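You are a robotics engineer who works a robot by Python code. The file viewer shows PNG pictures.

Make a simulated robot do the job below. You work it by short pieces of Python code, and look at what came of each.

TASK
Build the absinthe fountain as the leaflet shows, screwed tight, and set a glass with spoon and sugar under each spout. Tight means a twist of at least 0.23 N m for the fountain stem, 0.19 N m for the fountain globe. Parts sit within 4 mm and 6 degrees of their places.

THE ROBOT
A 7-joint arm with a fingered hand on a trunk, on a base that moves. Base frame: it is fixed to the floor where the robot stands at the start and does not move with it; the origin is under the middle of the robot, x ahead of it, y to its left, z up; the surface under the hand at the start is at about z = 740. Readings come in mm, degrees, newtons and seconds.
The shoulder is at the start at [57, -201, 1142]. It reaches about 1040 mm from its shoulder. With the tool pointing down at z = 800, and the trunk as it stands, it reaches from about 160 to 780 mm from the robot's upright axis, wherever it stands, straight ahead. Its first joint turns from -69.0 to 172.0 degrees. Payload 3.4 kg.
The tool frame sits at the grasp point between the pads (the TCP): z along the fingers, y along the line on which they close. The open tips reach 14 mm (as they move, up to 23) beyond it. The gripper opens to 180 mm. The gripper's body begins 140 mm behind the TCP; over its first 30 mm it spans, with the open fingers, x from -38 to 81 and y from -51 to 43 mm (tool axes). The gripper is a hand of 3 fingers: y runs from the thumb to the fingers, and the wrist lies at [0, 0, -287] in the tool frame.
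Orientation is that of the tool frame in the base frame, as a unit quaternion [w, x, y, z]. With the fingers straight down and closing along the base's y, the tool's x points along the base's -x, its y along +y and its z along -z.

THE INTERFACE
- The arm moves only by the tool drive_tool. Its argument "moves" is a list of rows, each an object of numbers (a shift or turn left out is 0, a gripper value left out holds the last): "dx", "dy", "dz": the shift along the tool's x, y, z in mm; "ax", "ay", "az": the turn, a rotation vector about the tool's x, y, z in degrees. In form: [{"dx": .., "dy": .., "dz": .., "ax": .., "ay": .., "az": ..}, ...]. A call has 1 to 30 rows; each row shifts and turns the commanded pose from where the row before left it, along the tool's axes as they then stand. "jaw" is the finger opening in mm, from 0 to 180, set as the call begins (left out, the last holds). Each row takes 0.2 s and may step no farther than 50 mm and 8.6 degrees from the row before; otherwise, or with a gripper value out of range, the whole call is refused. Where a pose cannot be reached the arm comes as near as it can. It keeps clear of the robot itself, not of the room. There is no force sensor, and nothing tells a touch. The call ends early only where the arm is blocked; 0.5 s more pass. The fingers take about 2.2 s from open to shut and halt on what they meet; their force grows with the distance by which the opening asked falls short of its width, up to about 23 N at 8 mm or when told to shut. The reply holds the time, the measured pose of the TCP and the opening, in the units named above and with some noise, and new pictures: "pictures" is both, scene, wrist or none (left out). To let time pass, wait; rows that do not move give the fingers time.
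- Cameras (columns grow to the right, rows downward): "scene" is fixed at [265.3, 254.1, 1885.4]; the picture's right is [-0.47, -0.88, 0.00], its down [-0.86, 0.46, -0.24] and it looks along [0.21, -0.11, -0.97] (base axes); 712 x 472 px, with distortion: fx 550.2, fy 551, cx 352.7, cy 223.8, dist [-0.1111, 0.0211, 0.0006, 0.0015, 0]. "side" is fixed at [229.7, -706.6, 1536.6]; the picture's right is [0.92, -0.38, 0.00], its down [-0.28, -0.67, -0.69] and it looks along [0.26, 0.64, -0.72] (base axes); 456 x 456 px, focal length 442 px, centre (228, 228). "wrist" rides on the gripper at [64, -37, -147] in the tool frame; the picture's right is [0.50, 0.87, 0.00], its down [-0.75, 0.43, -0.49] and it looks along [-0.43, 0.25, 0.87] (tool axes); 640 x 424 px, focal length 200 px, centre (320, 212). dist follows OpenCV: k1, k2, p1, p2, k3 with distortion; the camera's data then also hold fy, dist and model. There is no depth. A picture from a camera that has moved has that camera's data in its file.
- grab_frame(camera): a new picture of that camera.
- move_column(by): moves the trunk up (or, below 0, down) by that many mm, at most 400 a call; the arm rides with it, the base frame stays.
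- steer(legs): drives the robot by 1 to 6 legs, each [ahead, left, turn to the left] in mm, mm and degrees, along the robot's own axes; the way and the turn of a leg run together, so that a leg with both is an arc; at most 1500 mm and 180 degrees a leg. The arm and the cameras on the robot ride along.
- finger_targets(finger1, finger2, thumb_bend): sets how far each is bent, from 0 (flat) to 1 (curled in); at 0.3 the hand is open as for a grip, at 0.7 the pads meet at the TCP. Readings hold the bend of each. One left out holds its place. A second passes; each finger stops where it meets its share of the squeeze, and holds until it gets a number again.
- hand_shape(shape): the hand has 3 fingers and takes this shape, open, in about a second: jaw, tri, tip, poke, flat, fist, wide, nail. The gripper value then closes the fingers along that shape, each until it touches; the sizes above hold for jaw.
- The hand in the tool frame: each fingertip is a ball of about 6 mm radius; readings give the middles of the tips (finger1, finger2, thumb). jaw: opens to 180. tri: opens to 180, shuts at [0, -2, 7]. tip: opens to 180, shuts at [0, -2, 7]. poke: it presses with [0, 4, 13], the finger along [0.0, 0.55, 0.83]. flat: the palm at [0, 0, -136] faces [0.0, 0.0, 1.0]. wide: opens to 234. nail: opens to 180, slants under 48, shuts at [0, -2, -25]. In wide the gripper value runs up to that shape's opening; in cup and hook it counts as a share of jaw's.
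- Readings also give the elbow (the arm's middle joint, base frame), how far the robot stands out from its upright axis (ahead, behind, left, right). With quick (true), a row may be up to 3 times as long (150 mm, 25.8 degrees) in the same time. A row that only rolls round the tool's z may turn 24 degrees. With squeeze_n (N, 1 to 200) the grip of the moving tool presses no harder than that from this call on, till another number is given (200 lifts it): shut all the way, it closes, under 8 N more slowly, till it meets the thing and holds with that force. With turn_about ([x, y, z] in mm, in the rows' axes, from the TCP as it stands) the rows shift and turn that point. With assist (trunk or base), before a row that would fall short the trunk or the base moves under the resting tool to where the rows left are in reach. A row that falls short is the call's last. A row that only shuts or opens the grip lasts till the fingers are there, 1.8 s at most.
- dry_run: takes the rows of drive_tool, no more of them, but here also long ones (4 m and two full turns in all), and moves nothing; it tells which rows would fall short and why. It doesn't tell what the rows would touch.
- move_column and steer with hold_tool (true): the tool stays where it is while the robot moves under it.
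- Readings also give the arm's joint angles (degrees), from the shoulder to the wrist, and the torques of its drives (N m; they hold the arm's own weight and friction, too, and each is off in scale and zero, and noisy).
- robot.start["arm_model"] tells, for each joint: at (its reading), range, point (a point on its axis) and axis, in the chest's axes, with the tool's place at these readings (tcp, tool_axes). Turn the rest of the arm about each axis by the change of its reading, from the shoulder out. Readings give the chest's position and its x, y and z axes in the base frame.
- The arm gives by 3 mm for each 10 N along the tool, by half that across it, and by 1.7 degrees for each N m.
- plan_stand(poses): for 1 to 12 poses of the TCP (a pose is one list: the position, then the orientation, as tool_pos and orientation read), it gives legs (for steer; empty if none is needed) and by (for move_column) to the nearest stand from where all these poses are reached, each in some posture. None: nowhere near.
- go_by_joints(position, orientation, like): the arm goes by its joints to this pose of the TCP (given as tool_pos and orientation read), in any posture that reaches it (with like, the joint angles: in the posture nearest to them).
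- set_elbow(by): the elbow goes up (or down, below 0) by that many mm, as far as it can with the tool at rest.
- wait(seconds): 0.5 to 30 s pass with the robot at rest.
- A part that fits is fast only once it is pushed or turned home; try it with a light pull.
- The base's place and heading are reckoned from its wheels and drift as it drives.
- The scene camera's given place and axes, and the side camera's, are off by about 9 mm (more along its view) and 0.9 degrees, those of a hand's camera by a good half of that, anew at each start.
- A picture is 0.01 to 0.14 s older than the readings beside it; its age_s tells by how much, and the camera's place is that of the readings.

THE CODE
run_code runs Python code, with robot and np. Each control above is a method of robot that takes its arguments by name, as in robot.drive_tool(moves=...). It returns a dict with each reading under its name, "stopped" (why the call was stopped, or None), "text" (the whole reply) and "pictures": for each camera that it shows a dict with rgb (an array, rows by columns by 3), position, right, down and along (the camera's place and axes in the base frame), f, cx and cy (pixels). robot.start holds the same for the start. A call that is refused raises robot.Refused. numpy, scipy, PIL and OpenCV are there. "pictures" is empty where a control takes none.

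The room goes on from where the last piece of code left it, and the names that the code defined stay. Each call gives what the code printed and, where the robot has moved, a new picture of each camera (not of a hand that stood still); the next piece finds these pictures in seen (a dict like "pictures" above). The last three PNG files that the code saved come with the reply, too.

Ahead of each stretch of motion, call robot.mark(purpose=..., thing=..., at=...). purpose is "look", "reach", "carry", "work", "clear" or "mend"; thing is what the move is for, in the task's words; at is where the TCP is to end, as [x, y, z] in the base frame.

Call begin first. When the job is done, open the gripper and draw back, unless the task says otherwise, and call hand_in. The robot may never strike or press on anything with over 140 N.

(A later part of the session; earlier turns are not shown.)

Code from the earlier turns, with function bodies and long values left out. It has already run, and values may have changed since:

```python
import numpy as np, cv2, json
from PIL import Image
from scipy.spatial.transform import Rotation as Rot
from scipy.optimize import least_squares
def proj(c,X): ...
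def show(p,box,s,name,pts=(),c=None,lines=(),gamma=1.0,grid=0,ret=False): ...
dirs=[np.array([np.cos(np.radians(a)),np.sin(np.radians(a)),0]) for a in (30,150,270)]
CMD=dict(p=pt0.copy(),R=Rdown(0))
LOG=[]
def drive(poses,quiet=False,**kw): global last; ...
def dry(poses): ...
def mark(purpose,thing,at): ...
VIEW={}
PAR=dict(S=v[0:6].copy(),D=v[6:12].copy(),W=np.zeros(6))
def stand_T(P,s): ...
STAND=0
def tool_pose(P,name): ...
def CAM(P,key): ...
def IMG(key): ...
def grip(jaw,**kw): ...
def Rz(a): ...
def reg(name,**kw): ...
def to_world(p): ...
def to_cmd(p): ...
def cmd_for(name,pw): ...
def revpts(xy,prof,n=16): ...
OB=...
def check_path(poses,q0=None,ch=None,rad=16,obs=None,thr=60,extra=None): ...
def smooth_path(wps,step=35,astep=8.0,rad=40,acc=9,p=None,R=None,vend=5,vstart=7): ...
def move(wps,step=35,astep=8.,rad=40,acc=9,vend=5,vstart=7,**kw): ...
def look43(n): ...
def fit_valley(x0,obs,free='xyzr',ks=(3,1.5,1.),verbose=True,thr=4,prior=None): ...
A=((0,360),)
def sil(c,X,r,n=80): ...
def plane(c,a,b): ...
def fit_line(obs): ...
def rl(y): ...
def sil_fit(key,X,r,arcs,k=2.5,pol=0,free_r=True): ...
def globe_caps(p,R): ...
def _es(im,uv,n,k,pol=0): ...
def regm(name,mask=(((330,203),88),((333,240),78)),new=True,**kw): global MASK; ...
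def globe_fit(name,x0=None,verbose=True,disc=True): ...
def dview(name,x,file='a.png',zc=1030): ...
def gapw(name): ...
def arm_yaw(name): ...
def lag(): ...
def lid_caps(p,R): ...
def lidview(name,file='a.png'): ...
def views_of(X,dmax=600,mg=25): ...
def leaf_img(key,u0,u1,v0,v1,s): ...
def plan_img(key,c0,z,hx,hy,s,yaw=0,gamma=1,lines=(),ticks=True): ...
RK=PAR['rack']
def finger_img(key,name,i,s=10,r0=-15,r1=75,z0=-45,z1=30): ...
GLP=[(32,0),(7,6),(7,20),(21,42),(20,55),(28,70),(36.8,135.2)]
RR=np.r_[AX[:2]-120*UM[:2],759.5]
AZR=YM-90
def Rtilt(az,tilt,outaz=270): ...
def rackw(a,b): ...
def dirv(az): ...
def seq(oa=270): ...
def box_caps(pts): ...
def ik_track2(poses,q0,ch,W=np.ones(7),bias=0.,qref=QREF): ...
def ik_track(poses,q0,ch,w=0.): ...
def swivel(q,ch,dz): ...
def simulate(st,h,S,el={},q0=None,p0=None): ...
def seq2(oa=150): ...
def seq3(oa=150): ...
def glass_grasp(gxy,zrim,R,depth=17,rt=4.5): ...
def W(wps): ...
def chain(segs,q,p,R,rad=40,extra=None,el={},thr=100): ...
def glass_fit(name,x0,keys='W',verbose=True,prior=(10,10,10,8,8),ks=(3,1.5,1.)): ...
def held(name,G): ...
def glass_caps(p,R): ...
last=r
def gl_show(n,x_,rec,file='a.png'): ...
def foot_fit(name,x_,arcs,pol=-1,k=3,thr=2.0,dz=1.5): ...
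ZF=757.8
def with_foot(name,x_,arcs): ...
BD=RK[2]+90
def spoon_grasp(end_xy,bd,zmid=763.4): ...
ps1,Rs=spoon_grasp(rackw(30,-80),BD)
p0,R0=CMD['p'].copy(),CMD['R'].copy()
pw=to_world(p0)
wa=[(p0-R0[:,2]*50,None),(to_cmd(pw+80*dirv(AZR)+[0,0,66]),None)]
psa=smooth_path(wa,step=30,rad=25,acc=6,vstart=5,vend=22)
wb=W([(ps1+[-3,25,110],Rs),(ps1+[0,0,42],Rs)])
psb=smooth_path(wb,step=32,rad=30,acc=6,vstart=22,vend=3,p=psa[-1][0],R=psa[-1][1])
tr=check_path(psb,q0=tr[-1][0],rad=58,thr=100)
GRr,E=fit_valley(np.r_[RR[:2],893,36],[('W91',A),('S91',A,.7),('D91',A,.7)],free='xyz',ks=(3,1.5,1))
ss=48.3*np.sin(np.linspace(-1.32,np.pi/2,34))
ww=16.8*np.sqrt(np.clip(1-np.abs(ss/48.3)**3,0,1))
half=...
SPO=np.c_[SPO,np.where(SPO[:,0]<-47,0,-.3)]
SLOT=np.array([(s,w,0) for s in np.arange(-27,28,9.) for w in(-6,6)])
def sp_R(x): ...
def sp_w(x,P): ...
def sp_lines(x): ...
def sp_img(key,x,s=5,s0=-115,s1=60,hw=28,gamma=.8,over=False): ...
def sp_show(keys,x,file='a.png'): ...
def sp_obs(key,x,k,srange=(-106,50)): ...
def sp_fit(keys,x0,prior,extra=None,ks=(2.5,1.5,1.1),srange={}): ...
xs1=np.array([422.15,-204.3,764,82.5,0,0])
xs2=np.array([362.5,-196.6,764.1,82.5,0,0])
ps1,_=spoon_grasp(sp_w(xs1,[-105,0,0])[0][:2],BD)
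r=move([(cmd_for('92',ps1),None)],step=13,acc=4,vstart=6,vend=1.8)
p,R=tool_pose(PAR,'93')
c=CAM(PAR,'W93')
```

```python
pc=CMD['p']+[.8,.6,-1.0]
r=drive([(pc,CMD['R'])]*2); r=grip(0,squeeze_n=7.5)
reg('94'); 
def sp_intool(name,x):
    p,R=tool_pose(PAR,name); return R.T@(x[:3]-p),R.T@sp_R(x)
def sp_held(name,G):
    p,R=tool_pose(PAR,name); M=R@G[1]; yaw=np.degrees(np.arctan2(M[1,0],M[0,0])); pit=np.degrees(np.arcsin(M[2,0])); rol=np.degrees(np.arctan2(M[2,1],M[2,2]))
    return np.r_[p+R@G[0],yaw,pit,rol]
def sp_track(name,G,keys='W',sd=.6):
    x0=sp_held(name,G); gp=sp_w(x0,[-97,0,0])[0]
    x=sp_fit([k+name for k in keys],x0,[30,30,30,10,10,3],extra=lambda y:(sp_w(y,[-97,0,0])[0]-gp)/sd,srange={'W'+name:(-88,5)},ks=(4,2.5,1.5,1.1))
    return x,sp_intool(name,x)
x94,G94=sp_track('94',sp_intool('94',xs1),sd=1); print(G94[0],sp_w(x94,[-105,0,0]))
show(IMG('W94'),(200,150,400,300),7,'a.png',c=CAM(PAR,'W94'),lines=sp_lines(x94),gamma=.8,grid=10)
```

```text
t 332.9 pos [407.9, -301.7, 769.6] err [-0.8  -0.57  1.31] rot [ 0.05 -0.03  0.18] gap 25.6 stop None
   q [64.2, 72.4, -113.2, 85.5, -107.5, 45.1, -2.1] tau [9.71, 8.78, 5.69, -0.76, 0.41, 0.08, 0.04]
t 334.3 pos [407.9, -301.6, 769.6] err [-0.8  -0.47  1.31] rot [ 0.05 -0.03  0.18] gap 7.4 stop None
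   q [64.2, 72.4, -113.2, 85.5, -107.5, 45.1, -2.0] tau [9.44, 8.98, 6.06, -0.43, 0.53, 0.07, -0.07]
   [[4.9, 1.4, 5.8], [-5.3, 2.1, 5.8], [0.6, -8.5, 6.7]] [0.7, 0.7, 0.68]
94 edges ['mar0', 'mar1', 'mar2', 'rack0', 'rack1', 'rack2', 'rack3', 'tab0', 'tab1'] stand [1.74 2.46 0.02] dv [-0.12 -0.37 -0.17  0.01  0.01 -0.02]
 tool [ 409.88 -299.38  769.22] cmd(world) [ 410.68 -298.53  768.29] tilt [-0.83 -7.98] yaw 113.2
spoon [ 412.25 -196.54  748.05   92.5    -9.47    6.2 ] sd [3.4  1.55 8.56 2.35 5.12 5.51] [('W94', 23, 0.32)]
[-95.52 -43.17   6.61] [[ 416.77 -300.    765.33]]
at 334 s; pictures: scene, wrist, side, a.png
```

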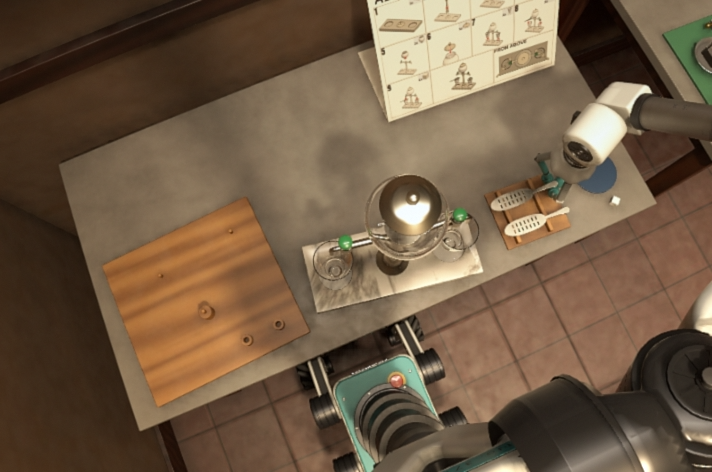

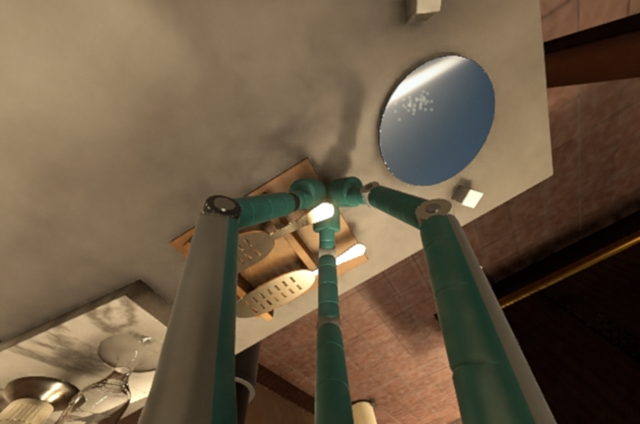

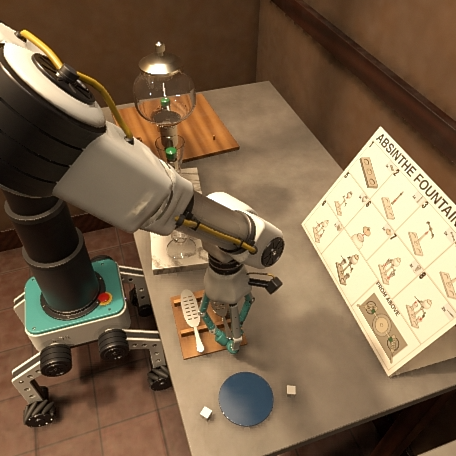

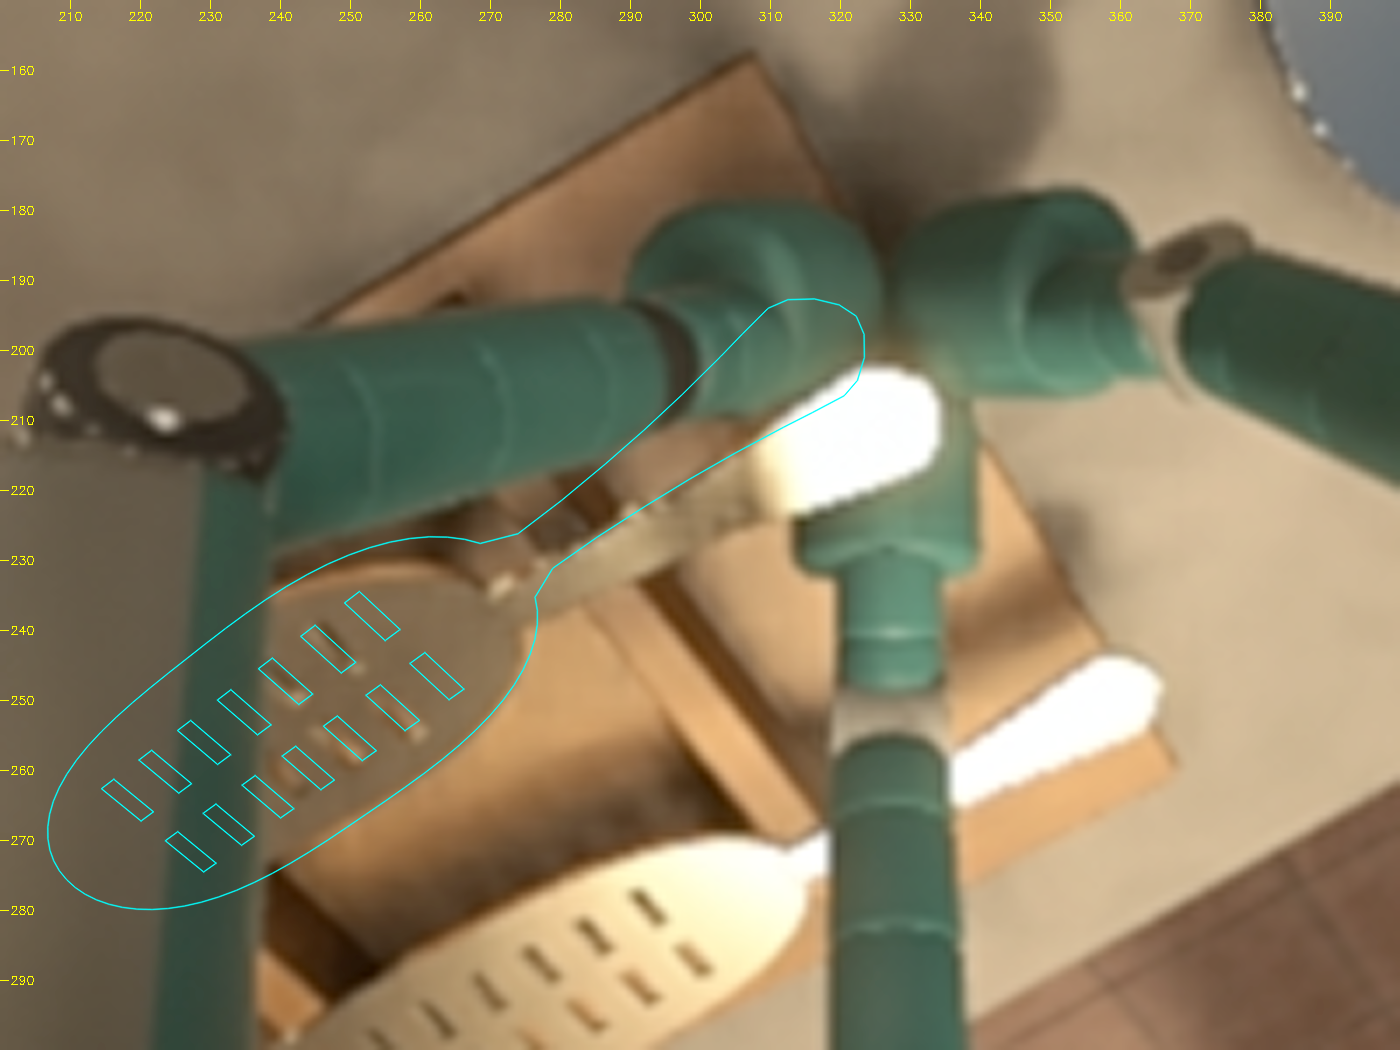

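```python
best=None
for dz,dy,dyaw in((10,3,0),(10,3,2),(8,6,1),(12,0,2)):
    pit=-np.degrees(dz/130); x0=xs1.copy(); x0[:2]+=dy*dirv(82.5)[:2]; x0[2]+=dz*25/130; x0[4]=pit; x0[3]-=dyaw
    x=sp_fit(['W94','S94'],x0,[10,10,3,10,10,4],ks=(4,2.5,1.5,1.1)); p,R=tool_pose(PAR,'94'); e=sp_w(x,[[-105,0,0],[-97,0,0]]); print('   end',e[0],'in tool',(e-p)@R)
sp_show(['W94','S94'],x)
show(IMG('W94'),(280,160,380,250),12,'b.png',c=CAM(PAR,'W94'),lines=[sil(CAM(PAR,'W94'),p+R@np.array(t),6) for t in last['fingertips']],gamma=.8,grid=10)
```

```text
spoon [ 423.04 -199.64  766.31   81.94   -6.2     2.21] sd [0.1  0.21 0.25 0.16 0.34 0.83] [('W94', 41, 0.2), ('S94', 71, 0.09)]
   end [ 408.4  -302.99  777.65] in tool [[ 3.75  3.32 -7.82]
 [-3.11 -0.79 -8.08]]
spoon [ 423.03 -199.68  766.27   81.95   -6.28    2.14] sd [0.1  0.21 0.25 0.16 0.33 0.86] [('W94', 40, 0.2), ('S94', 71, 0.09)]
   end [ 408.41 -303.02  777.75] in tool [[ 3.79  3.33 -7.92]
 [-3.06 -0.78 -8.16]]
spoon [ 423.04 -199.64  766.31   81.91   -6.17    2.14] sd [0.1  0.21 0.25 0.16 0.35 0.84] [('W94', 41, 0.22), ('S94', 71, 0.09)]
   end [ 408.35 -303.    777.6 ] in tool [[ 3.73  3.36 -7.77]
 [-3.12 -0.75 -8.03]]
spoon [ 423.04 -199.68  766.26   81.94   -6.3     2.16] sd [0.1  0.2  0.25 0.16 0.32 0.83] [('W94', 40, 0.18), ('S94', 71, 0.09)]
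   end [ 408.41 -303.01  777.78] in tool [[ 3.79  3.33 -7.95]
 [-3.06 -0.79 -8.19]]
at 334 s; pictures: a.png, b.png
```

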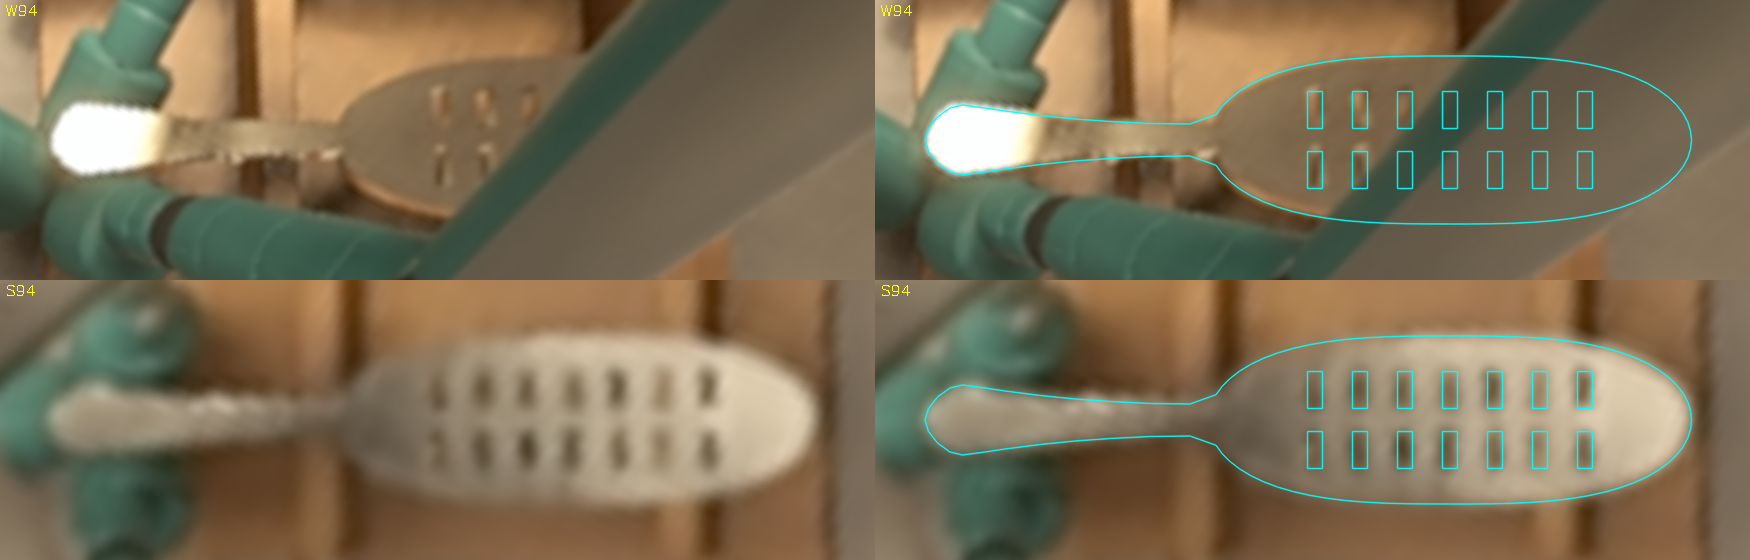

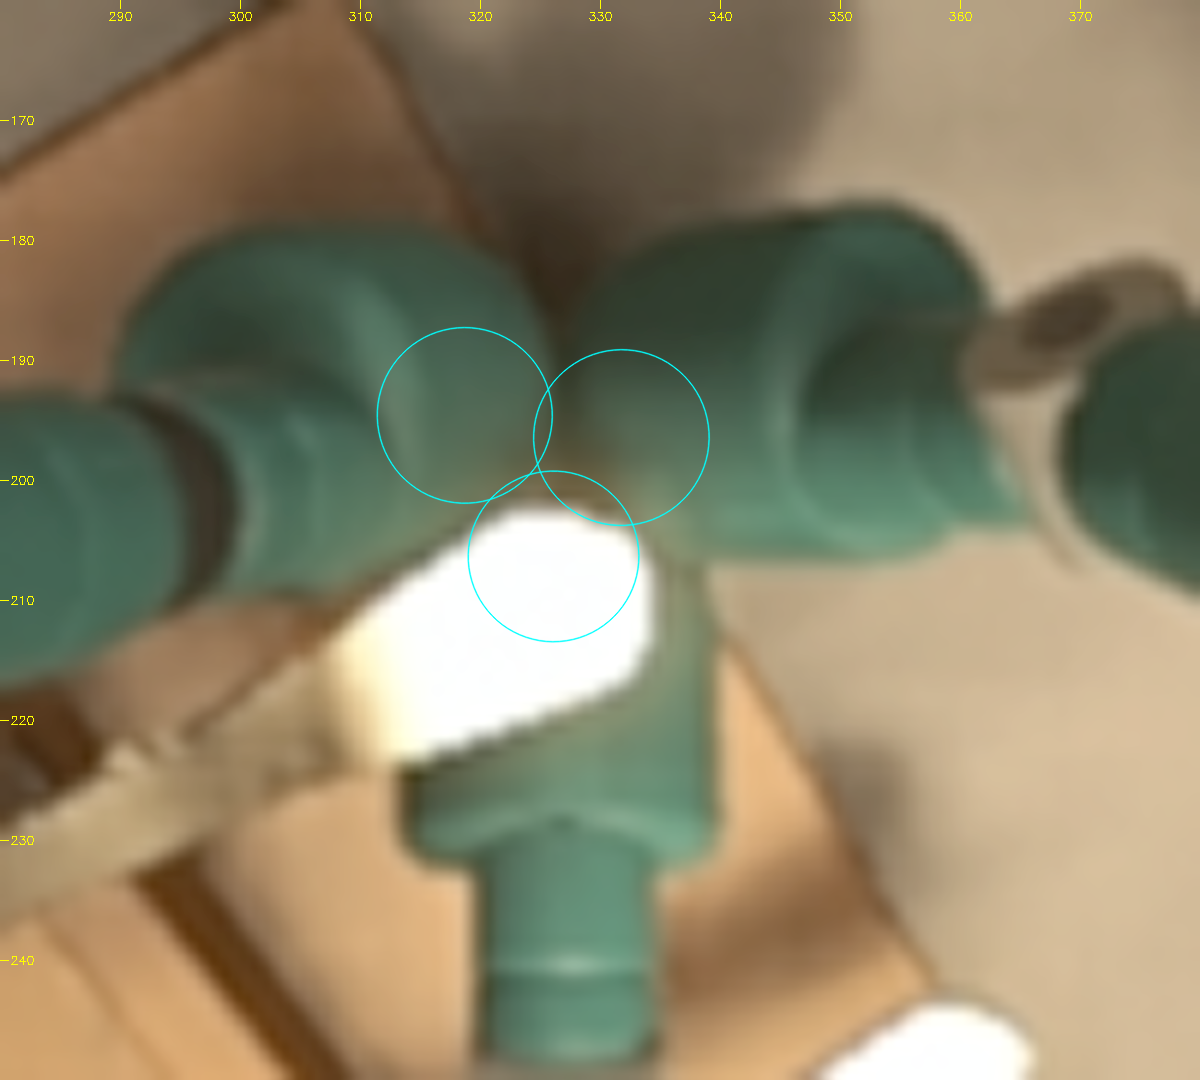

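```python
def sleeve(p,R,i,rho):
    """core points of the pad (add 5 mm all round)"""
    d=R@dirs[i]; u=-R[:,2]; v=np.cross(u,d); T=p+d*rho-u*7; a=(d+u)*.7071; o=(d-u)*.7071
    t=np.linspace(0,2*np.pi,36,endpoint=False); ring=T+4.8*o+5.5*(np.outer(np.cos(t),o)+np.outer(np.sin(t),v))
    core=np.vstack([ring+a*k for k in (-.5,4,8,12.5)]); sharp=T+4.8*o+10.5*(np.outer(np.cos(t),o)+np.outer(np.sin(t),v))+a*17.5
    return core,sharp
def rail_clear(p,R,rhos):
    m=1e9; zl=1e9
    for i in range(3):
        for P,r_ in zip(sleeve(p,R,i,rhos[i]),(5,0)):
            y=((P[:,:2]-RK[:2])@Rz(RK[2])[:2,1]); dy=np.maximum(np.maximum(-28.2-y,y+20.2),0); dz=np.maximum(P[:,2]-762.2,0)
            m=min(m,np.hypot(dy,dz).min()-r_); zl=min(zl,P[:,2].min()-r_)
    return m,zl
def pinch_pose(xs,s_tcp,tilt,ztip=763.5,rho=11.):
    R=Rtilt(xs[3],tilt,210); mid=sp_w(np.r_[xs[:4],0,0],[s_tcp,0,0])[0]
    ctr=np.r_[mid[:2],ztip+rho*.5*np.sin(np.radians(tilt))]; return ctr-R@[0,0,7],R
def handle_gap(p,R,i,rho,xs):
    """distance between pad i and the handle, and the contact direction in the spoon frame"""
    core=sleeve(p,R,i,rho)[0]; Q=(core-xs[:3])@sp_R(xs)
    hs=np.linspace(-105,-52,107); hw=np.interp(hs,half[:12,0],half[:12,1]); Pts=np.vstack([np.c_[hs,hw*f,z+0*hs] for f in(-1,-.5,0,.5,1) for z in(.4,-.2,-.8,-1.3,-1.8)])
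    D=Q[:,None]-Pts[None]; n=np.linalg.norm(D,axis=2); j=np.unravel_index(n.argmin(),n.shape); return round(n.min()-5,1),np.round(D[j]/n[j],2),np.round(Pts[j[1]],1)
xa=np.array([423.0,-199.6,764,82,0,0])
p,R=tool_pose(PAR,'94'); print('failed grip',[handle_gap(p,R,i,12,xs1) for i in range(3)])
for xs_,st in((xa,-87),(xa,-84),(xs2,-82),(xs2,-80)):
    for tilt in (8,12):
        p,R=pinch_pose(xs_,st,tilt); print(st,tilt,np.round(rail_clear(p,R,[30,15,15]),1),'side',handle_gap(p,R,1,11,xs_),'end',[(r_,)+handle_gap(p,R,0,r_,xs_)[:2] for r_ in(-st*-1+105+3,)])
```

```text
failed grip [(np.float64(-2.1), array([-0.99, -0.12,  0.07]), array([-105. ,   -0. ,   -0.2])), (np.float64(-2.0), array([ 0.11,  0.93, -0.36]), array([-90. ,   6. ,  -1.8])), (np.float64(-1.6), array([ 0.13, -0.95, -0.3 ]), array([-90. ,  -6. ,  -1.8]))]
-87 8 [  4.4 750.1] side (np.float64(-1.8), array([0.03, 1.  , 0.04]), array([-79.5,   4.6,  -1.3])) end [(21, np.float64(-1.6), array([-0.57, -0.  ,  0.82]))]
-87 12 [  3.7 749.8] side (np.float64(-1.8), array([ 0.15,  0.99, -0.01]), array([-80. ,   4.7,  -1.3])) end [(21, np.float64(-0.1), array([-0.35, -0.  ,  0.94]))]
-84 8 [  2.2 750.1] side (np.float64(-1.5), array([0.17, 0.99, 0.03]), array([-77. ,   4.4,  -1.3])) end [(24, np.float64(-1.3), array([-0.51, -0.  ,  0.86]))]
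-84 12 [  1.4 749.8] side (np.float64(-1.5), array([ 0.13,  0.99, -0.01]), array([-77. ,   4.4,  -1.3])) end [(24, np.float64(0.4), array([-0.3 , -0.  ,  0.95]))]
-82 8 [  4.4 750.1] side (np.float64(-1.3), array([0.02, 1.  , 0.  ]), array([-74.5,   4.2,  -1.3])) end [(26, np.float64(-1.1), array([-0.48, -0.  ,  0.87]))]
-82 12 [  3.7 749.8] side (np.float64(-1.3), array([ 0.07,  1.  , -0.05]), array([-74. ,   4.1,  -1.8])) end [(26, np.float64(0.7), array([-0.27, -0.  ,  0.96]))]
-80 8 [  3.  750.1] side (np.float64(-1.2), array([0.1 , 0.99, 0.  ]), array([-72. ,   4. ,  -1.8])) end [(28, np.float64(-0.9), array([-0.45, -0.  ,  0.89]))]
-80 12 [  2.  749.8] side (np.float64(-1.2), array([ 0.06,  1.  , -0.05]), array([-72. ,   4. ,  -1.8])) end [(28, np.float64(1.1), array([-0.25, -0.  ,  0.97]))]
at 334 s; pictures: none, as the robot has not moved
```

```python
print(list(VIEW.keys())[-6:])
w=robot.grab_frame(camera='wrist')['pictures']['wrist']['rgb']
Image.fromarray(w).resize((1280,848),Image.LANCZOS).save('a.png')
Image.fromarray(robot.grab_frame(camera='scene')['pictures']['scene']['rgb']).resize((1424,944),Image.LANCZOS).save('b.png')
Image.fromarray(robot.grab_frame(camera='side')['pictures']['side']['rgb']).resize((912,912),Image.LANCZOS).save('c.png')
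print(half)
print(dirs)
```

```text
['89', '90', '91', '92', '93', '94']
[[-105.      0.  ]
 [-104.3     2.3 ]
 [-102.5     4.6 ]
 [-100.      6.4 ]
 [ -97.5     7.  ]
 [ -93.      6.4 ]
 [ -89.      5.8 ]
 [ -82.      4.9 ]
 [ -75.      4.2 ]
 [ -68.      3.7 ]
 [ -60.      3.3 ]
 [ -52.      3.2 ]
 [ -46.79    5.07]
 [ -45.56    6.73]
 [ -43.98    8.31]
 [ -42.07    9.79]
 [ -39.83   11.13]
 [ -37.29   12.34]
 [ -34.46   13.41]
 [ -31.37   14.32]
 [ -28.03   15.07]
 [ -24.48   15.67]
 [ -20.75   16.12]
 [ -16.85   16.44]
 [ -12.83   16.64]
 [  -8.7    16.75]
 [  -4.51   16.79]
 [  -0.29   16.8 ]
 [   3.94   16.8 ]
 [   8.13   16.76]
 [  12.27   16.66]
 [  16.31   16.47]
 [  20.22   16.17]
 [  23.98   15.74]
 [  27.56   15.16]
 [  30.92   14.43]
 [  34.05   13.54]
 [  36.92   12.5 ]
 [  39.5    11.31]
 [  41.78    9.98]
 [  43.74    8.52]
 [  45.37    6.96]
 [  46.64    5.3 ]
 [  47.56    3.57]
 [  48.11    1.8 ]
 [  48.3     0.  ]]
[array([0.87, 0.5 , 0.  ]), array([-0.87,  0.5 ,  0.  ]), array([-0., -1.,  0.])]
at 334 s; pictures: a.png, b.png, c.png
```

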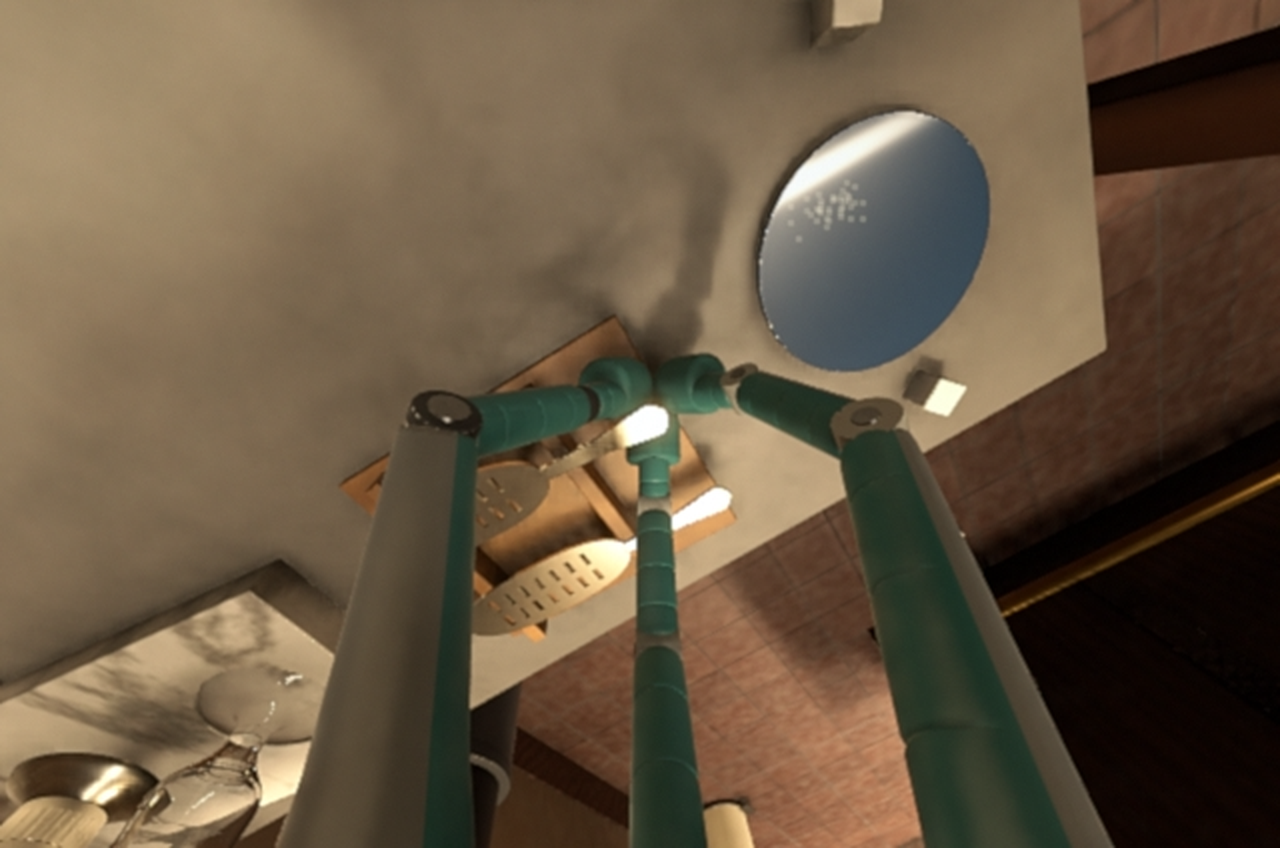

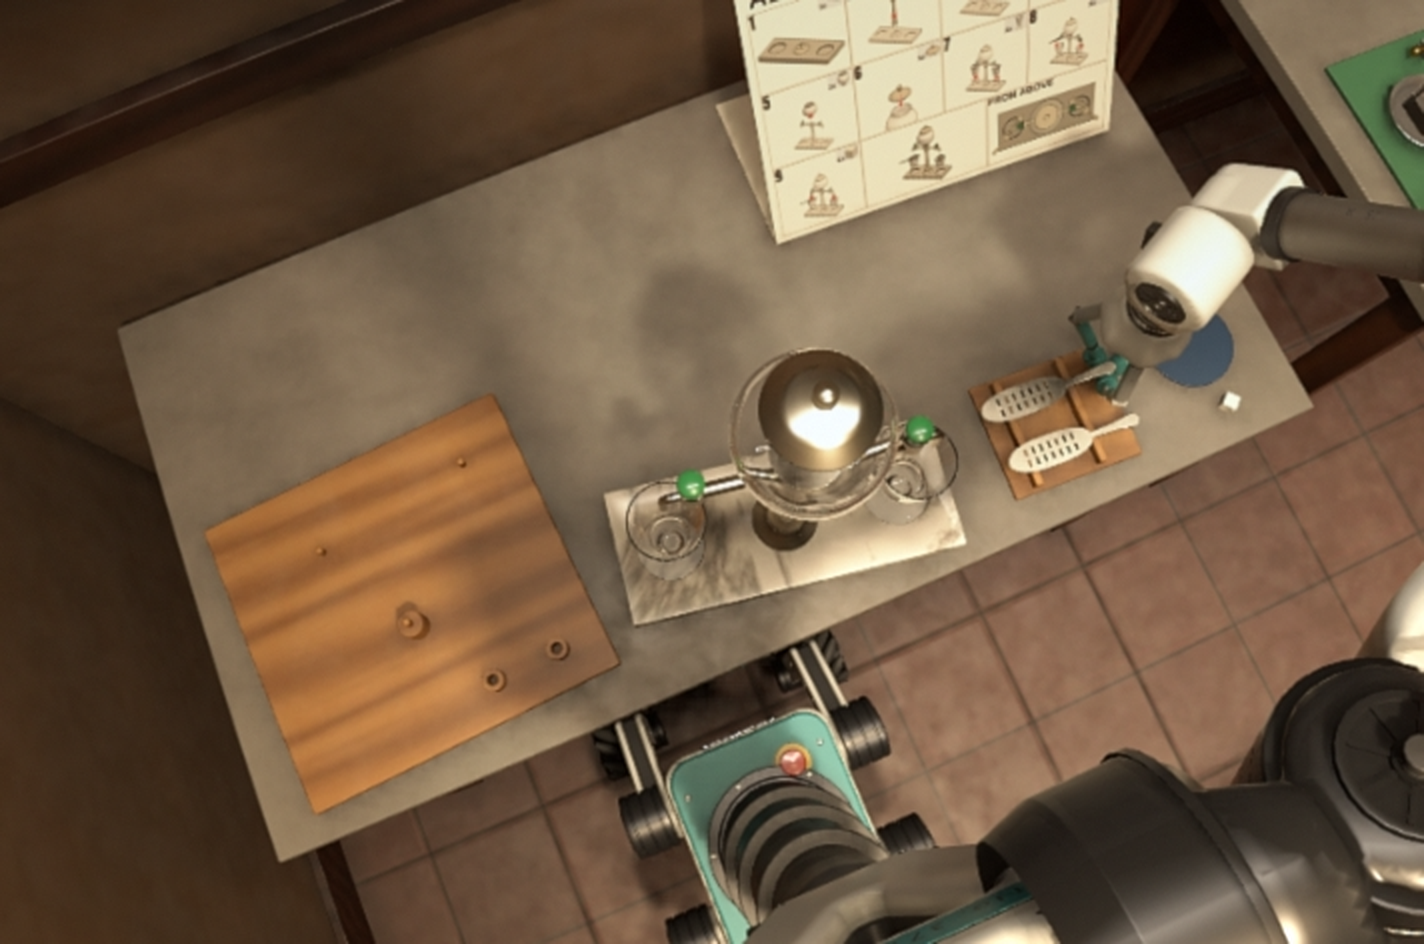

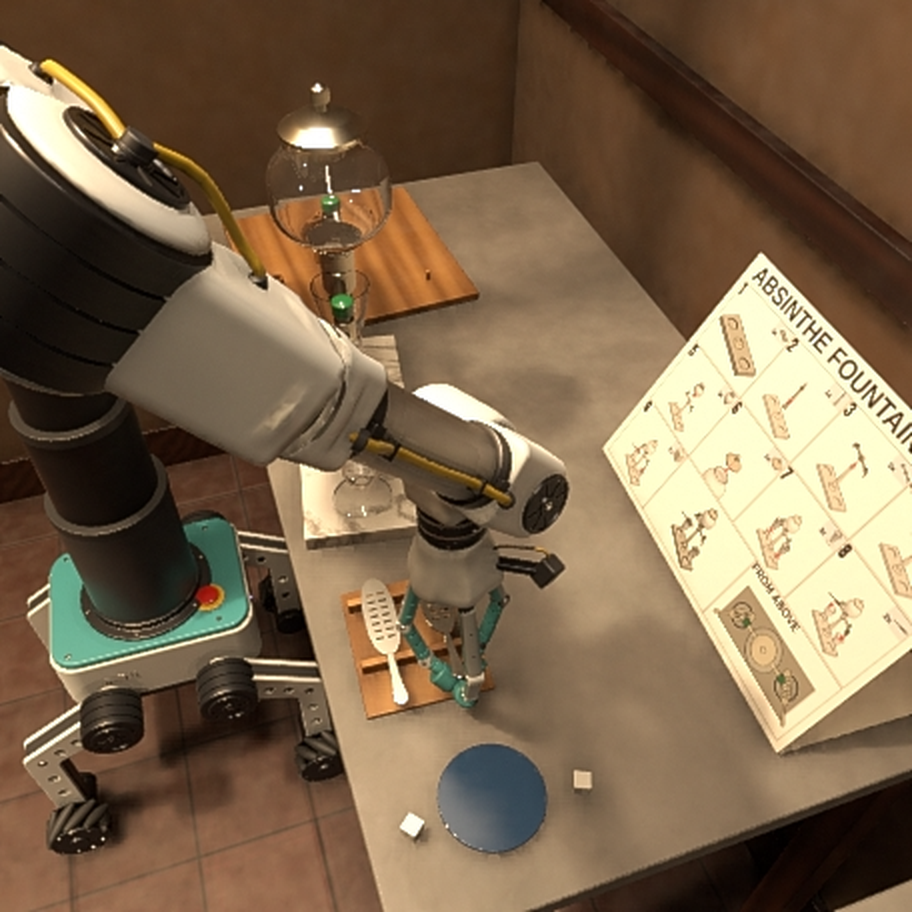

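```python
def bend_of(rho): return 0.3+(96-rho)/225
def fingers(r1=None,r2=None,r3=None):
    global last
    kw={k:float(bend_of(v)) for k,v in zip(('finger1','finger2','thumb_bend'),(r1,r2,r3)) if v is not None}
    r=robot.finger_targets(**kw); last=r; LOG.append((dict(CMD),{k:v for k,v in r.items() if k!='pictures'}))
    T=np.array(r['fingertips']); print('tips',T.tolist(),'rho',np.round(np.hypot(T[:,0],T[:,1]),1),'bend',r['bend'],r['stopped'],'pos',r['tool_pos']); return r
mark('mend','spoon',[409.9,-299.4,769.2])
r=fingers(33,17,17); print(r['text'])
regm('95')
xa=sp_fit(['W95','S95'],[423,-199.6,764,82,0,0],[10,10,.5,5,1,.5])
sp_show(['W95','S95'],xa)
print(tool_pose(PAR,'95')[0])
```

```text
tips [[20.5, 12.1, 7.3], [-15.6, 8.0, 6.6], [0.0, -16.7, 6.9]] rho [23.8 17.5 16.7] bend [0.62, 0.65, 0.65] None pos [407.9, -301.6, 769.6]
clock: 335.7
tool_pos: [407.9, -301.6, 769.6]
orientation: [0.062, 0.831, -0.552, 0.031]
finger_gap: 21.4
shape: fingers
bend: [0.62, 0.65, 0.65]
fingertips: [[20.5, 12.1, 7.3], [-15.6, 8.0, 6.6], [0.0, -16.7, 6.9]]
joint angles: [64.2, 72.4, -113.2, 85.5, -107.5, 45.1, -2.0]
joint torques: [9.87, 8.59, 4.97, -0.42, 0.49, 0.18, 0.07]
elbow: [199.1, -338.0, 1335.0]
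trunk travel left (down, up): [-515.0, 28.0]
robot x, y, heading: [103.7, 233.8, -5.1]
stands out: [439.0, 288.0, 271.0, 635.0]
chest position: [106.0, 223.4, 1407.3]
chest axes: [[0.9962, -0.0868, -0.0024], [0.0868, 0.9962, 0.0061], [0.0019, -0.0063, 1.0]]
95 edges ['mar0', 'mar1', 'mar2', 'tab0', 'tab1'] stand [1.75 2.43 0.02] dv [-0.1  -0.82 -0.14  0.13  0.07 -0.04]
 tool [ 409.89 -299.86  769.3 ] cmd(world) [ 410.66 -298.58  768.29] tilt [-0.9  -7.85] yaw 113.1
spoon [ 423.27 -199.9   764.05   83.23   -0.07    1.07] sd [0.12 0.14 0.26 0.15 0.39 0.92] [('W95', 51, 0.18), ('S95', 78, 0.15)]
[ 409.89 -299.86  769.3 ]
at 336 s; pictures: scene, wrist, side, a.png
```

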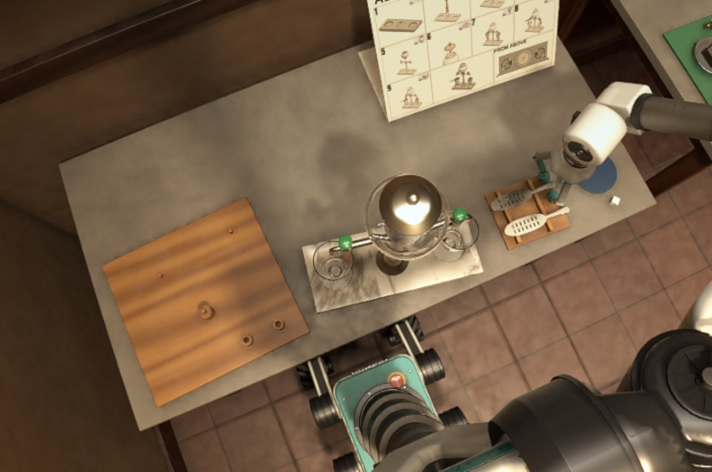

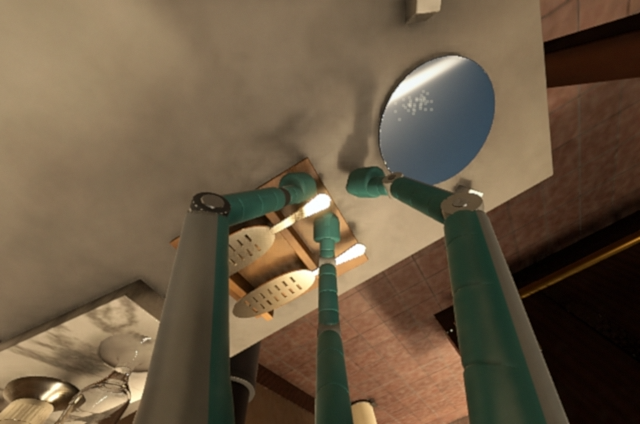

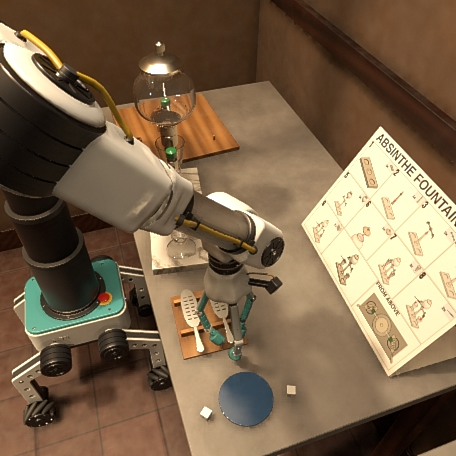

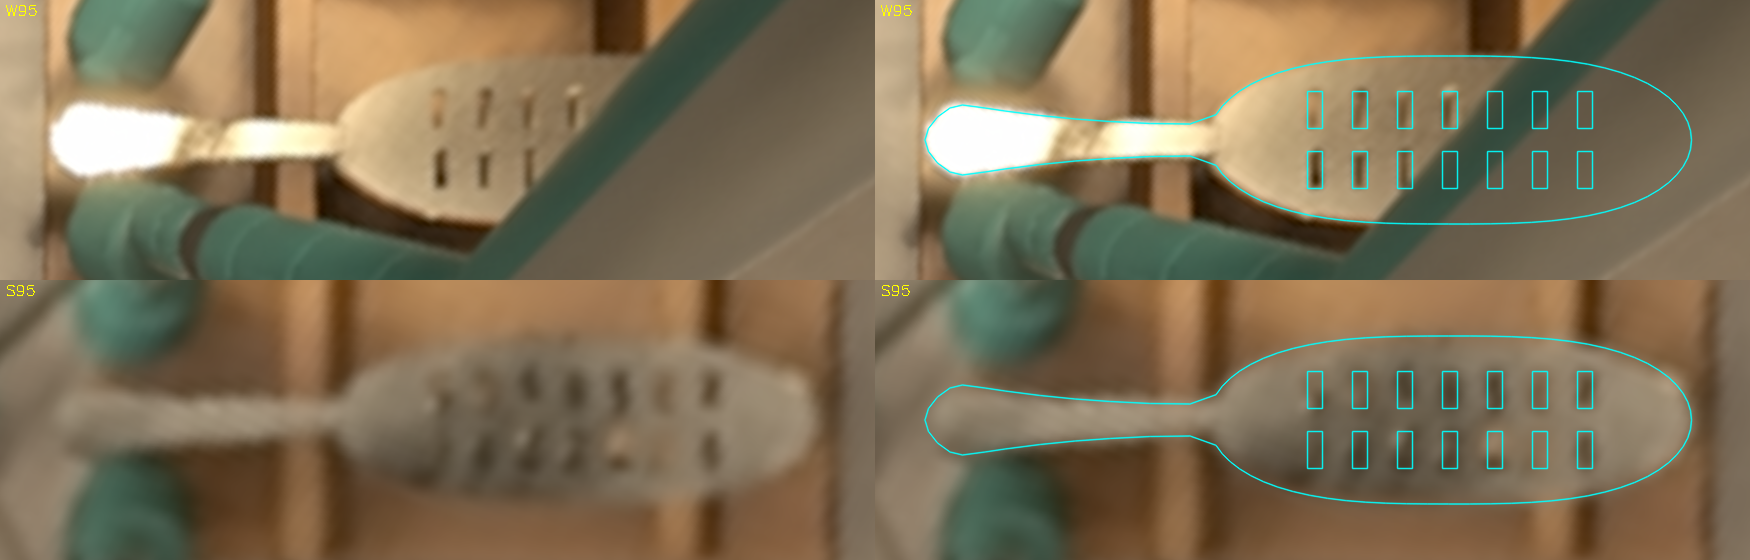

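```python
g=robot.grab_frame(camera='wrist'); print(g['text'][:600])
xa0=np.r_[xa[:2],764,xa[3],0,0]
for s_tcp,tilt,zt in [(-86,12,763.5),(-86,12,763.0),(-86,15,763.2),(-88,15,763.2),(-88,18,763.2),(-90,18,763.2)]:
    p,R=pinch_pose(xa0,s_tcp,tilt,zt,10.5)
    print(s_tcp,tilt,zt,'TCP',p,'rail',rail_clear(p,R,[33,16,16]),rail_clear(p,R,[33,11,11]))
    for rho in (12,11,10,9): print('   side',rho,handle_gap(p,R,1,rho,xa0),handle_gap(p,R,2,rho,xa0)[0])
    for rho in (28,24,22,20,18,16,14): print('   end',rho,handle_gap(p,R,0,rho,xa0))
```

```text
taken
-86 12 763.5 TCP [ 413.3  -283.85  771.44] rail (np.float64(2.5805806179978714), np.float64(749.6300406937139)) (np.float64(4.983409701817221), np.float64(750.1498199207582))
   side 12 (np.float64(-0.8), array([ 0.11,  0.99, -0.04]), array([-78.5,   4.6,  -1.3])) -0.8
   side 11 (np.float64(-1.7), array([ 0.14,  0.99, -0.03]), array([-79. ,   4.6,  -1.3])) -1.7
   side 10 (np.float64(-2.6), array([0.2 , 0.98, 0.01]), array([-79.5,   4.6,  -1.3])) -2.6
   side 9 (np.float64(-3.5), array([-0.01,  1.  ,  0.08]), array([-79.5,   4.6,  -1.3])) -3.5
   end 28 (np.float64(4.6), array([-0.78,  0.  ,  0.62]), array([-105. ,   -0. ,    0.4]))
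   end 24 (np.float64(1.3), array([-0.58,  0.  ,  0.82]), array([-105. ,   -0. ,    0.4]))
   end 22 (np.float64(0.0), array([-0.33,  0.  ,  0.94]), array([-105. ,   -0. ,    0.4]))
   end 20 (np.float64(-0.9), array([-0.43, -0.21,  0.88]), array([-104. ,   -2.7,    0.4]))
   end 18 (np.float64(-1.9), array([-0.29, -0.29,  0.91]), array([-103.5,   -3.3,    0.4]))
   end 16 (np.float64(-2.9), array([-0.29, -0.08,  0.95]), array([-102.5,   -4.6,    0.4]))
   end 14 (np.float64(-4.0), array([-0.66, -0.46,  0.6 ]), array([-102. ,   -5. ,    0.4]))
-86 12 763.0 TCP [ 413.3  -283.85  770.94] rail (np.float64(2.3767525488690984), np.float64(749.1300406937139)) (np.float64(4.727155450241111), np.float64(749.6498199207582))
   side 12 (np.float64(-0.8), array([ 0.11,  0.99, -0.04]), array([-78.5,   4.6,  -1.8])) -0.8
   side 11 (np.float64(-1.7), array([ 0.14,  0.99, -0.03]), array([-79. ,   4.6,  -1.8])) -1.7
   side 10 (np.float64(-2.6), array([0.2 , 0.98, 0.01]), array([-79.5,   4.6,  -1.8])) -2.6
   side 9 (np.float64(-3.5), array([-0.01,  1.  ,  0.08]), array([-79.5,   4.6,  -1.8])) -3.5
   end 28 (np.float64(4.3), array([-0.81,  0.  ,  0.59]), array([-105. ,   -0. ,    0.4]))
   end 24 (np.float64(0.9), array([-0.61,  0.  ,  0.79]), array([-105. ,   -0. ,    0.4]))
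   end 22 (np.float64(-0.5), array([-0.37,  0.  ,  0.93]), array([-105. ,   -0. ,    0.4]))
   end 20 (np.float64(-1.3), array([-0.36, -0.02,  0.93]), array([-104. ,   -2.7,    0.4]))
   end 18 (np.float64(-2.4), array([-0.34, -0.34,  0.88]), array([-103.5,   -3.3,    0.4]))
   end 16 (np.float64(-3.4), array([-0.37, -0.1 ,  0.92]), array([-102.5,   -4.6,    0.4]))
   end 14 (np.float64(-4.4), array([ 0.2 , -0.32,  0.92]), array([-102. ,   -5. ,    0.4]))
-86 15 763.2 TCP [ 413.34 -283.5   771.32] rail (np.float64(1.9043310277756935), np.float64(749.050286313844)) (np.float64(4.427195625281863), np.float64(749.6973339266003))
   side 12 (np.float64(-0.8), array([ 0.08,  1.  , -0.03]), array([-78.5,   4.6,  -1.8])) -0.8
   side 11 (np.float64(-1.7), array([ 0.11,  0.99, -0.  ]), array([-79. ,   4.6,  -1.8])) -1.7
   side 10 (np.float64(-2.6), array([0.16, 0.99, 0.05]), array([-79.5,   4.6,  -1.8])) -2.6
   side 9 (np.float64(-3.5), array([ 0.26,  0.95, -0.16]), array([-80. ,   4.7,  -1.3])) -3.5
   end 28 (np.float64(5.3), array([-0.7 ,  0.  ,  0.71]), array([-105. ,   -0. ,    0.4]))
   end 24 (np.float64(2.1), array([-0.47,  0.  ,  0.88]), array([-105. ,   -0. ,    0.4]))
   end 22 (np.float64(0.9), array([-0.23,  0.  ,  0.97]), array([-105. ,   -0. ,    0.4]))
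   end 20 (np.float64(-0.1), array([-0.32, -0.17,  0.93]), array([-104. ,   -2.7,    0.4]))
   end 18 (np.float64(-1.1), array([-0.36, -0.37,  0.86]), array([-103.5,   -3.3,    0.4]))
   end 16 (np.float64(-2.2), array([-0.45, -0.21,  0.87]), array([-102.5,   -4.6,    0.4]))
   end 14 (np.float64(-3.4), array([-0.58, -0.56,  0.59]), array([-102.5,   -4.6,    0.4]))
-88 15 763.2 TCP [ 413.11 -285.48  771.32] rail (np.float64(3.8086122093680608), np.float64(749.050286313844)) (np.float64(6.349064524954291), np.float64(749.6973339266003))
   side 12 (np.float64(-1.0), array([ 0.08,  1.  , -0.03]), array([-80.5,   4.8,  -1.8])) -1.0
   side 11 (np.float64(-1.9), array([ 0.12,  0.99, -0.  ]), array([-81. ,   4.8,  -1.8])) -1.9
   side 10 (np.float64(-2.8), array([0.17, 0.98, 0.06]), array([-81.5,   4.9,  -1.8])) -2.8
   side 9 (np.float64(-3.7), array([-0.08,  0.98, -0.19]), array([-81.5,   4.9,  -1.3])) -3.7
   end 28 (np.float64(6.8), array([-0.78,  0.  ,  0.62]), array([-105. ,   -0. ,    0.4]))
   end 24 (np.float64(3.2), array([-0.65,  0.  ,  0.76]), array([-105. ,   -0. ,    0.4]))
   end 22 (np.float64(1.7), array([-0.51,  0.  ,  0.86]), array([-105. ,   -0. ,    0.4]))
   end 20 (np.float64(0.5), array([-0.27,  0.  ,  0.96]), array([-105. ,   -0. ,    0.4]))
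   end 18 (np.float64(-0.5), array([-0.37, -0.19,  0.91]), array([-104. ,   -2.7,    0.4]))
   end 16 (np.float64(-1.6), array([-0.23, -0.26,  0.94]), array([-103.5,   -3.3,    0.4]))
   end 14 (np.float64(-2.6), array([-0.55, -0.24,  0.8 ]), array([-102.5,   -4.6,    0.4]))
-88 18 763.2 TCP [ 413.15 -285.14  771.48] rail (np.float64(3.5026868263914896), np.float64(748.7724910486152)) (np.float64(6.039481764134171), np.float64(749.5450335345525))
   side 12 (np.float64(-1.0), array([ 0.05,  1.  , -0.07]), array([-80.5,   4.8,  -1.8])) -1.0
   side 11 (np.float64(-1.9), array([ 0.07,  1.  , -0.04]), array([-81. ,   4.8,  -1.8])) -1.9
   side 10 (np.float64(-2.8), array([0.11, 0.99, 0.01]), array([-81.5,   4.9,  -1.8])) -2.8
   side 9 (np.float64(-3.7), array([0.21, 0.97, 0.14]), array([-82. ,   4.9,  -1.8])) -3.7
   end 28 (np.float64(7.5), array([-0.7 ,  0.  ,  0.71]), array([-105. ,   -0. ,    0.4]))
   end 24 (np.float64(4.2), array([-0.54,  0.  ,  0.84]), array([-105. ,   -0. ,    0.4]))
   end 22 (np.float64(2.7), array([-0.4 ,  0.  ,  0.92]), array([-105. ,   -0. ,    0.4]))
   end 20 (np.float64(1.6), array([-0.18,  0.  ,  0.98]), array([-105. ,   -0. ,    0.4]))
   end 18 (np.float64(0.5), array([-0.26, -0.15,  0.95]), array([-104. ,   -2.7,    0.4]))
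   end 16 (np.float64(-0.6), array([-0.3 , -0.32,  0.9 ]), array([-103.5,   -3.3,    0.4]))
   end 14 (np.float64(-1.7), array([-0.36, -0.17,  0.91]), array([-102.5,   -4.6,    0.4]))
-90 18 763.2 TCP [ 412.91 -287.12  771.48] rail (np.float64(5.468266948606492), np.float64(748.7724910486152)) (np.float64(7.986945543144171), np.float64(749.5450335345525))
   side 12 (np.float64(-1.2), array([ 0.18,  0.98, -0.07]), array([-83. ,   5. ,  -1.8])) -1.2
   side 11 (np.float64(-2.1), array([ 0.08,  1.  , -0.04]), array([-83. ,   5. ,  -1.8])) -2.1
   side 10 (np.float64(-3.1), array([0.13, 0.99, 0.02]), array([-83.5,   5.1,  -1.8])) -3.1
   side 9 (np.float64(-4.0), array([0.26, 0.95, 0.18]), array([-84. ,   5.2,  -1.8])) -4.0
   end 28 (np.float64(9.0), array([-0.77,  0.  ,  0.64]), array([-105. ,   -0. ,    0.4]))
   end 24 (np.float64(5.4), array([-0.67,  0.  ,  0.74]), array([-105. ,   -0. ,    0.4]))
   end 22 (np.float64(3.7), array([-0.58,  0.  ,  0.81]), array([-105. ,   -0. ,    0.4]))
   end 20 (np.float64(2.2), array([-0.44,  0.  ,  0.9 ]), array([-105. ,   -0. ,    0.4]))
   end 18 (np.float64(1.0), array([-0.21,  0.  ,  0.98]), array([-105. ,   -0. ,    0.4]))
   end 16 (np.float64(-0.0), array([-0.3 ,  0.17,  0.94]), array([-104. ,    2.7,    0.4]))
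   end 14 (np.float64(-1.1), array([-0.18, -0.23,  0.96]), array([-103.5,   -3.3,    0.4]))
at 336 s; pictures: none, as the robot has not moved
```

```python
pP,RP=pinch_pose(xa0,-87,14,763.3,11.)
print(pP,rail_clear(pP,RP,[33,17,17]))
p0,R0=tool_pose(PAR,'95'); Rs=stand_T(PAR,STAND)[0]
def cmd_pose(name,pw,Rw):
    p0,R0=tool_pose(PAR,name); Rs=stand_T(PAR,STAND)[0]; c=VIEW[name]['cmd']
    return c['p']+Rs.T@(np.array(pw)-p0), Rs.T@(Rw@R0.T)@Rs@c['R']
pc,Rc=cmd_pose('95',pP,RP)
mark('mend','spoon',pP)
r=move([(pc,Rc)],step=5,astep=2,acc=3,vend=2,vstart=3)
print(r['fingertips'],r['bend'])
regm('96')
xa=sp_fit(['W96','S96'],xa0,[10,10,.5,5,1,.5]); sp_show(['W96','S96'],xa)
def tips_in_spoon(name,x):
    p,R=tool_pose(PAR,name); T=np.array(VIEW[name]['r']['fingertips']); Q=(p+T@R.T-x[:3])@sp_R(x); print('tips in spoon frame',np.round(Q,1).tolist()); return Q
tips_in_spoon('96',np.r_[xa[:2],764,xa[3],0,0])
```

```text
[ 413.21 -284.61  771.42] (np.float64(2.520422080887432), np.float64(749.188016914685))
t 337.2 pos [412.2, -286.3, 771.5] err [ 0.17 -0.43  1.09] rot [ 0.1  -0.05 -0.11] gap 31.8 stop None
   q [65.3, 68.9, -113.4, 89.5, -117.9, 52.1, 10.6] tau [10.77, 7.89, 5.1, 0.19, 0.23, 0.16, 0.1]
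[[31.4, 18.2, 7.9], [-15.6, 8.0, 6.6], [0.0, -16.7, 6.9]] [0.57, 0.65, 0.65]
96 edges ['mar1', 'mar2', 'rack3', 'tab0', 'tab1'] stand [1.73 2.43 0.02] dv [-0.23  0.04  0.23  0.03  0.05  0.01]
 tool [ 413.95 -284.61  770.9 ] cmd(world) [ 413.97 -283.32  770.41] tilt [ -1.69 -13.77] yaw 113.6
spoon [ 423.17 -199.62  763.87   83.38   -0.7     1.51] sd [0.13 0.17 0.29 0.19 0.45 0.73] [('W96', 60, 0.14), ('S96', 66, 0.17)]
tips in spoon frame [[-122.6, -0.3, 8.0], [-77.7, 14.0, -1.8], [-79.2, -15.2, -1.8]]
at 337 s; pictures: scene, wrist, side, a.png
```

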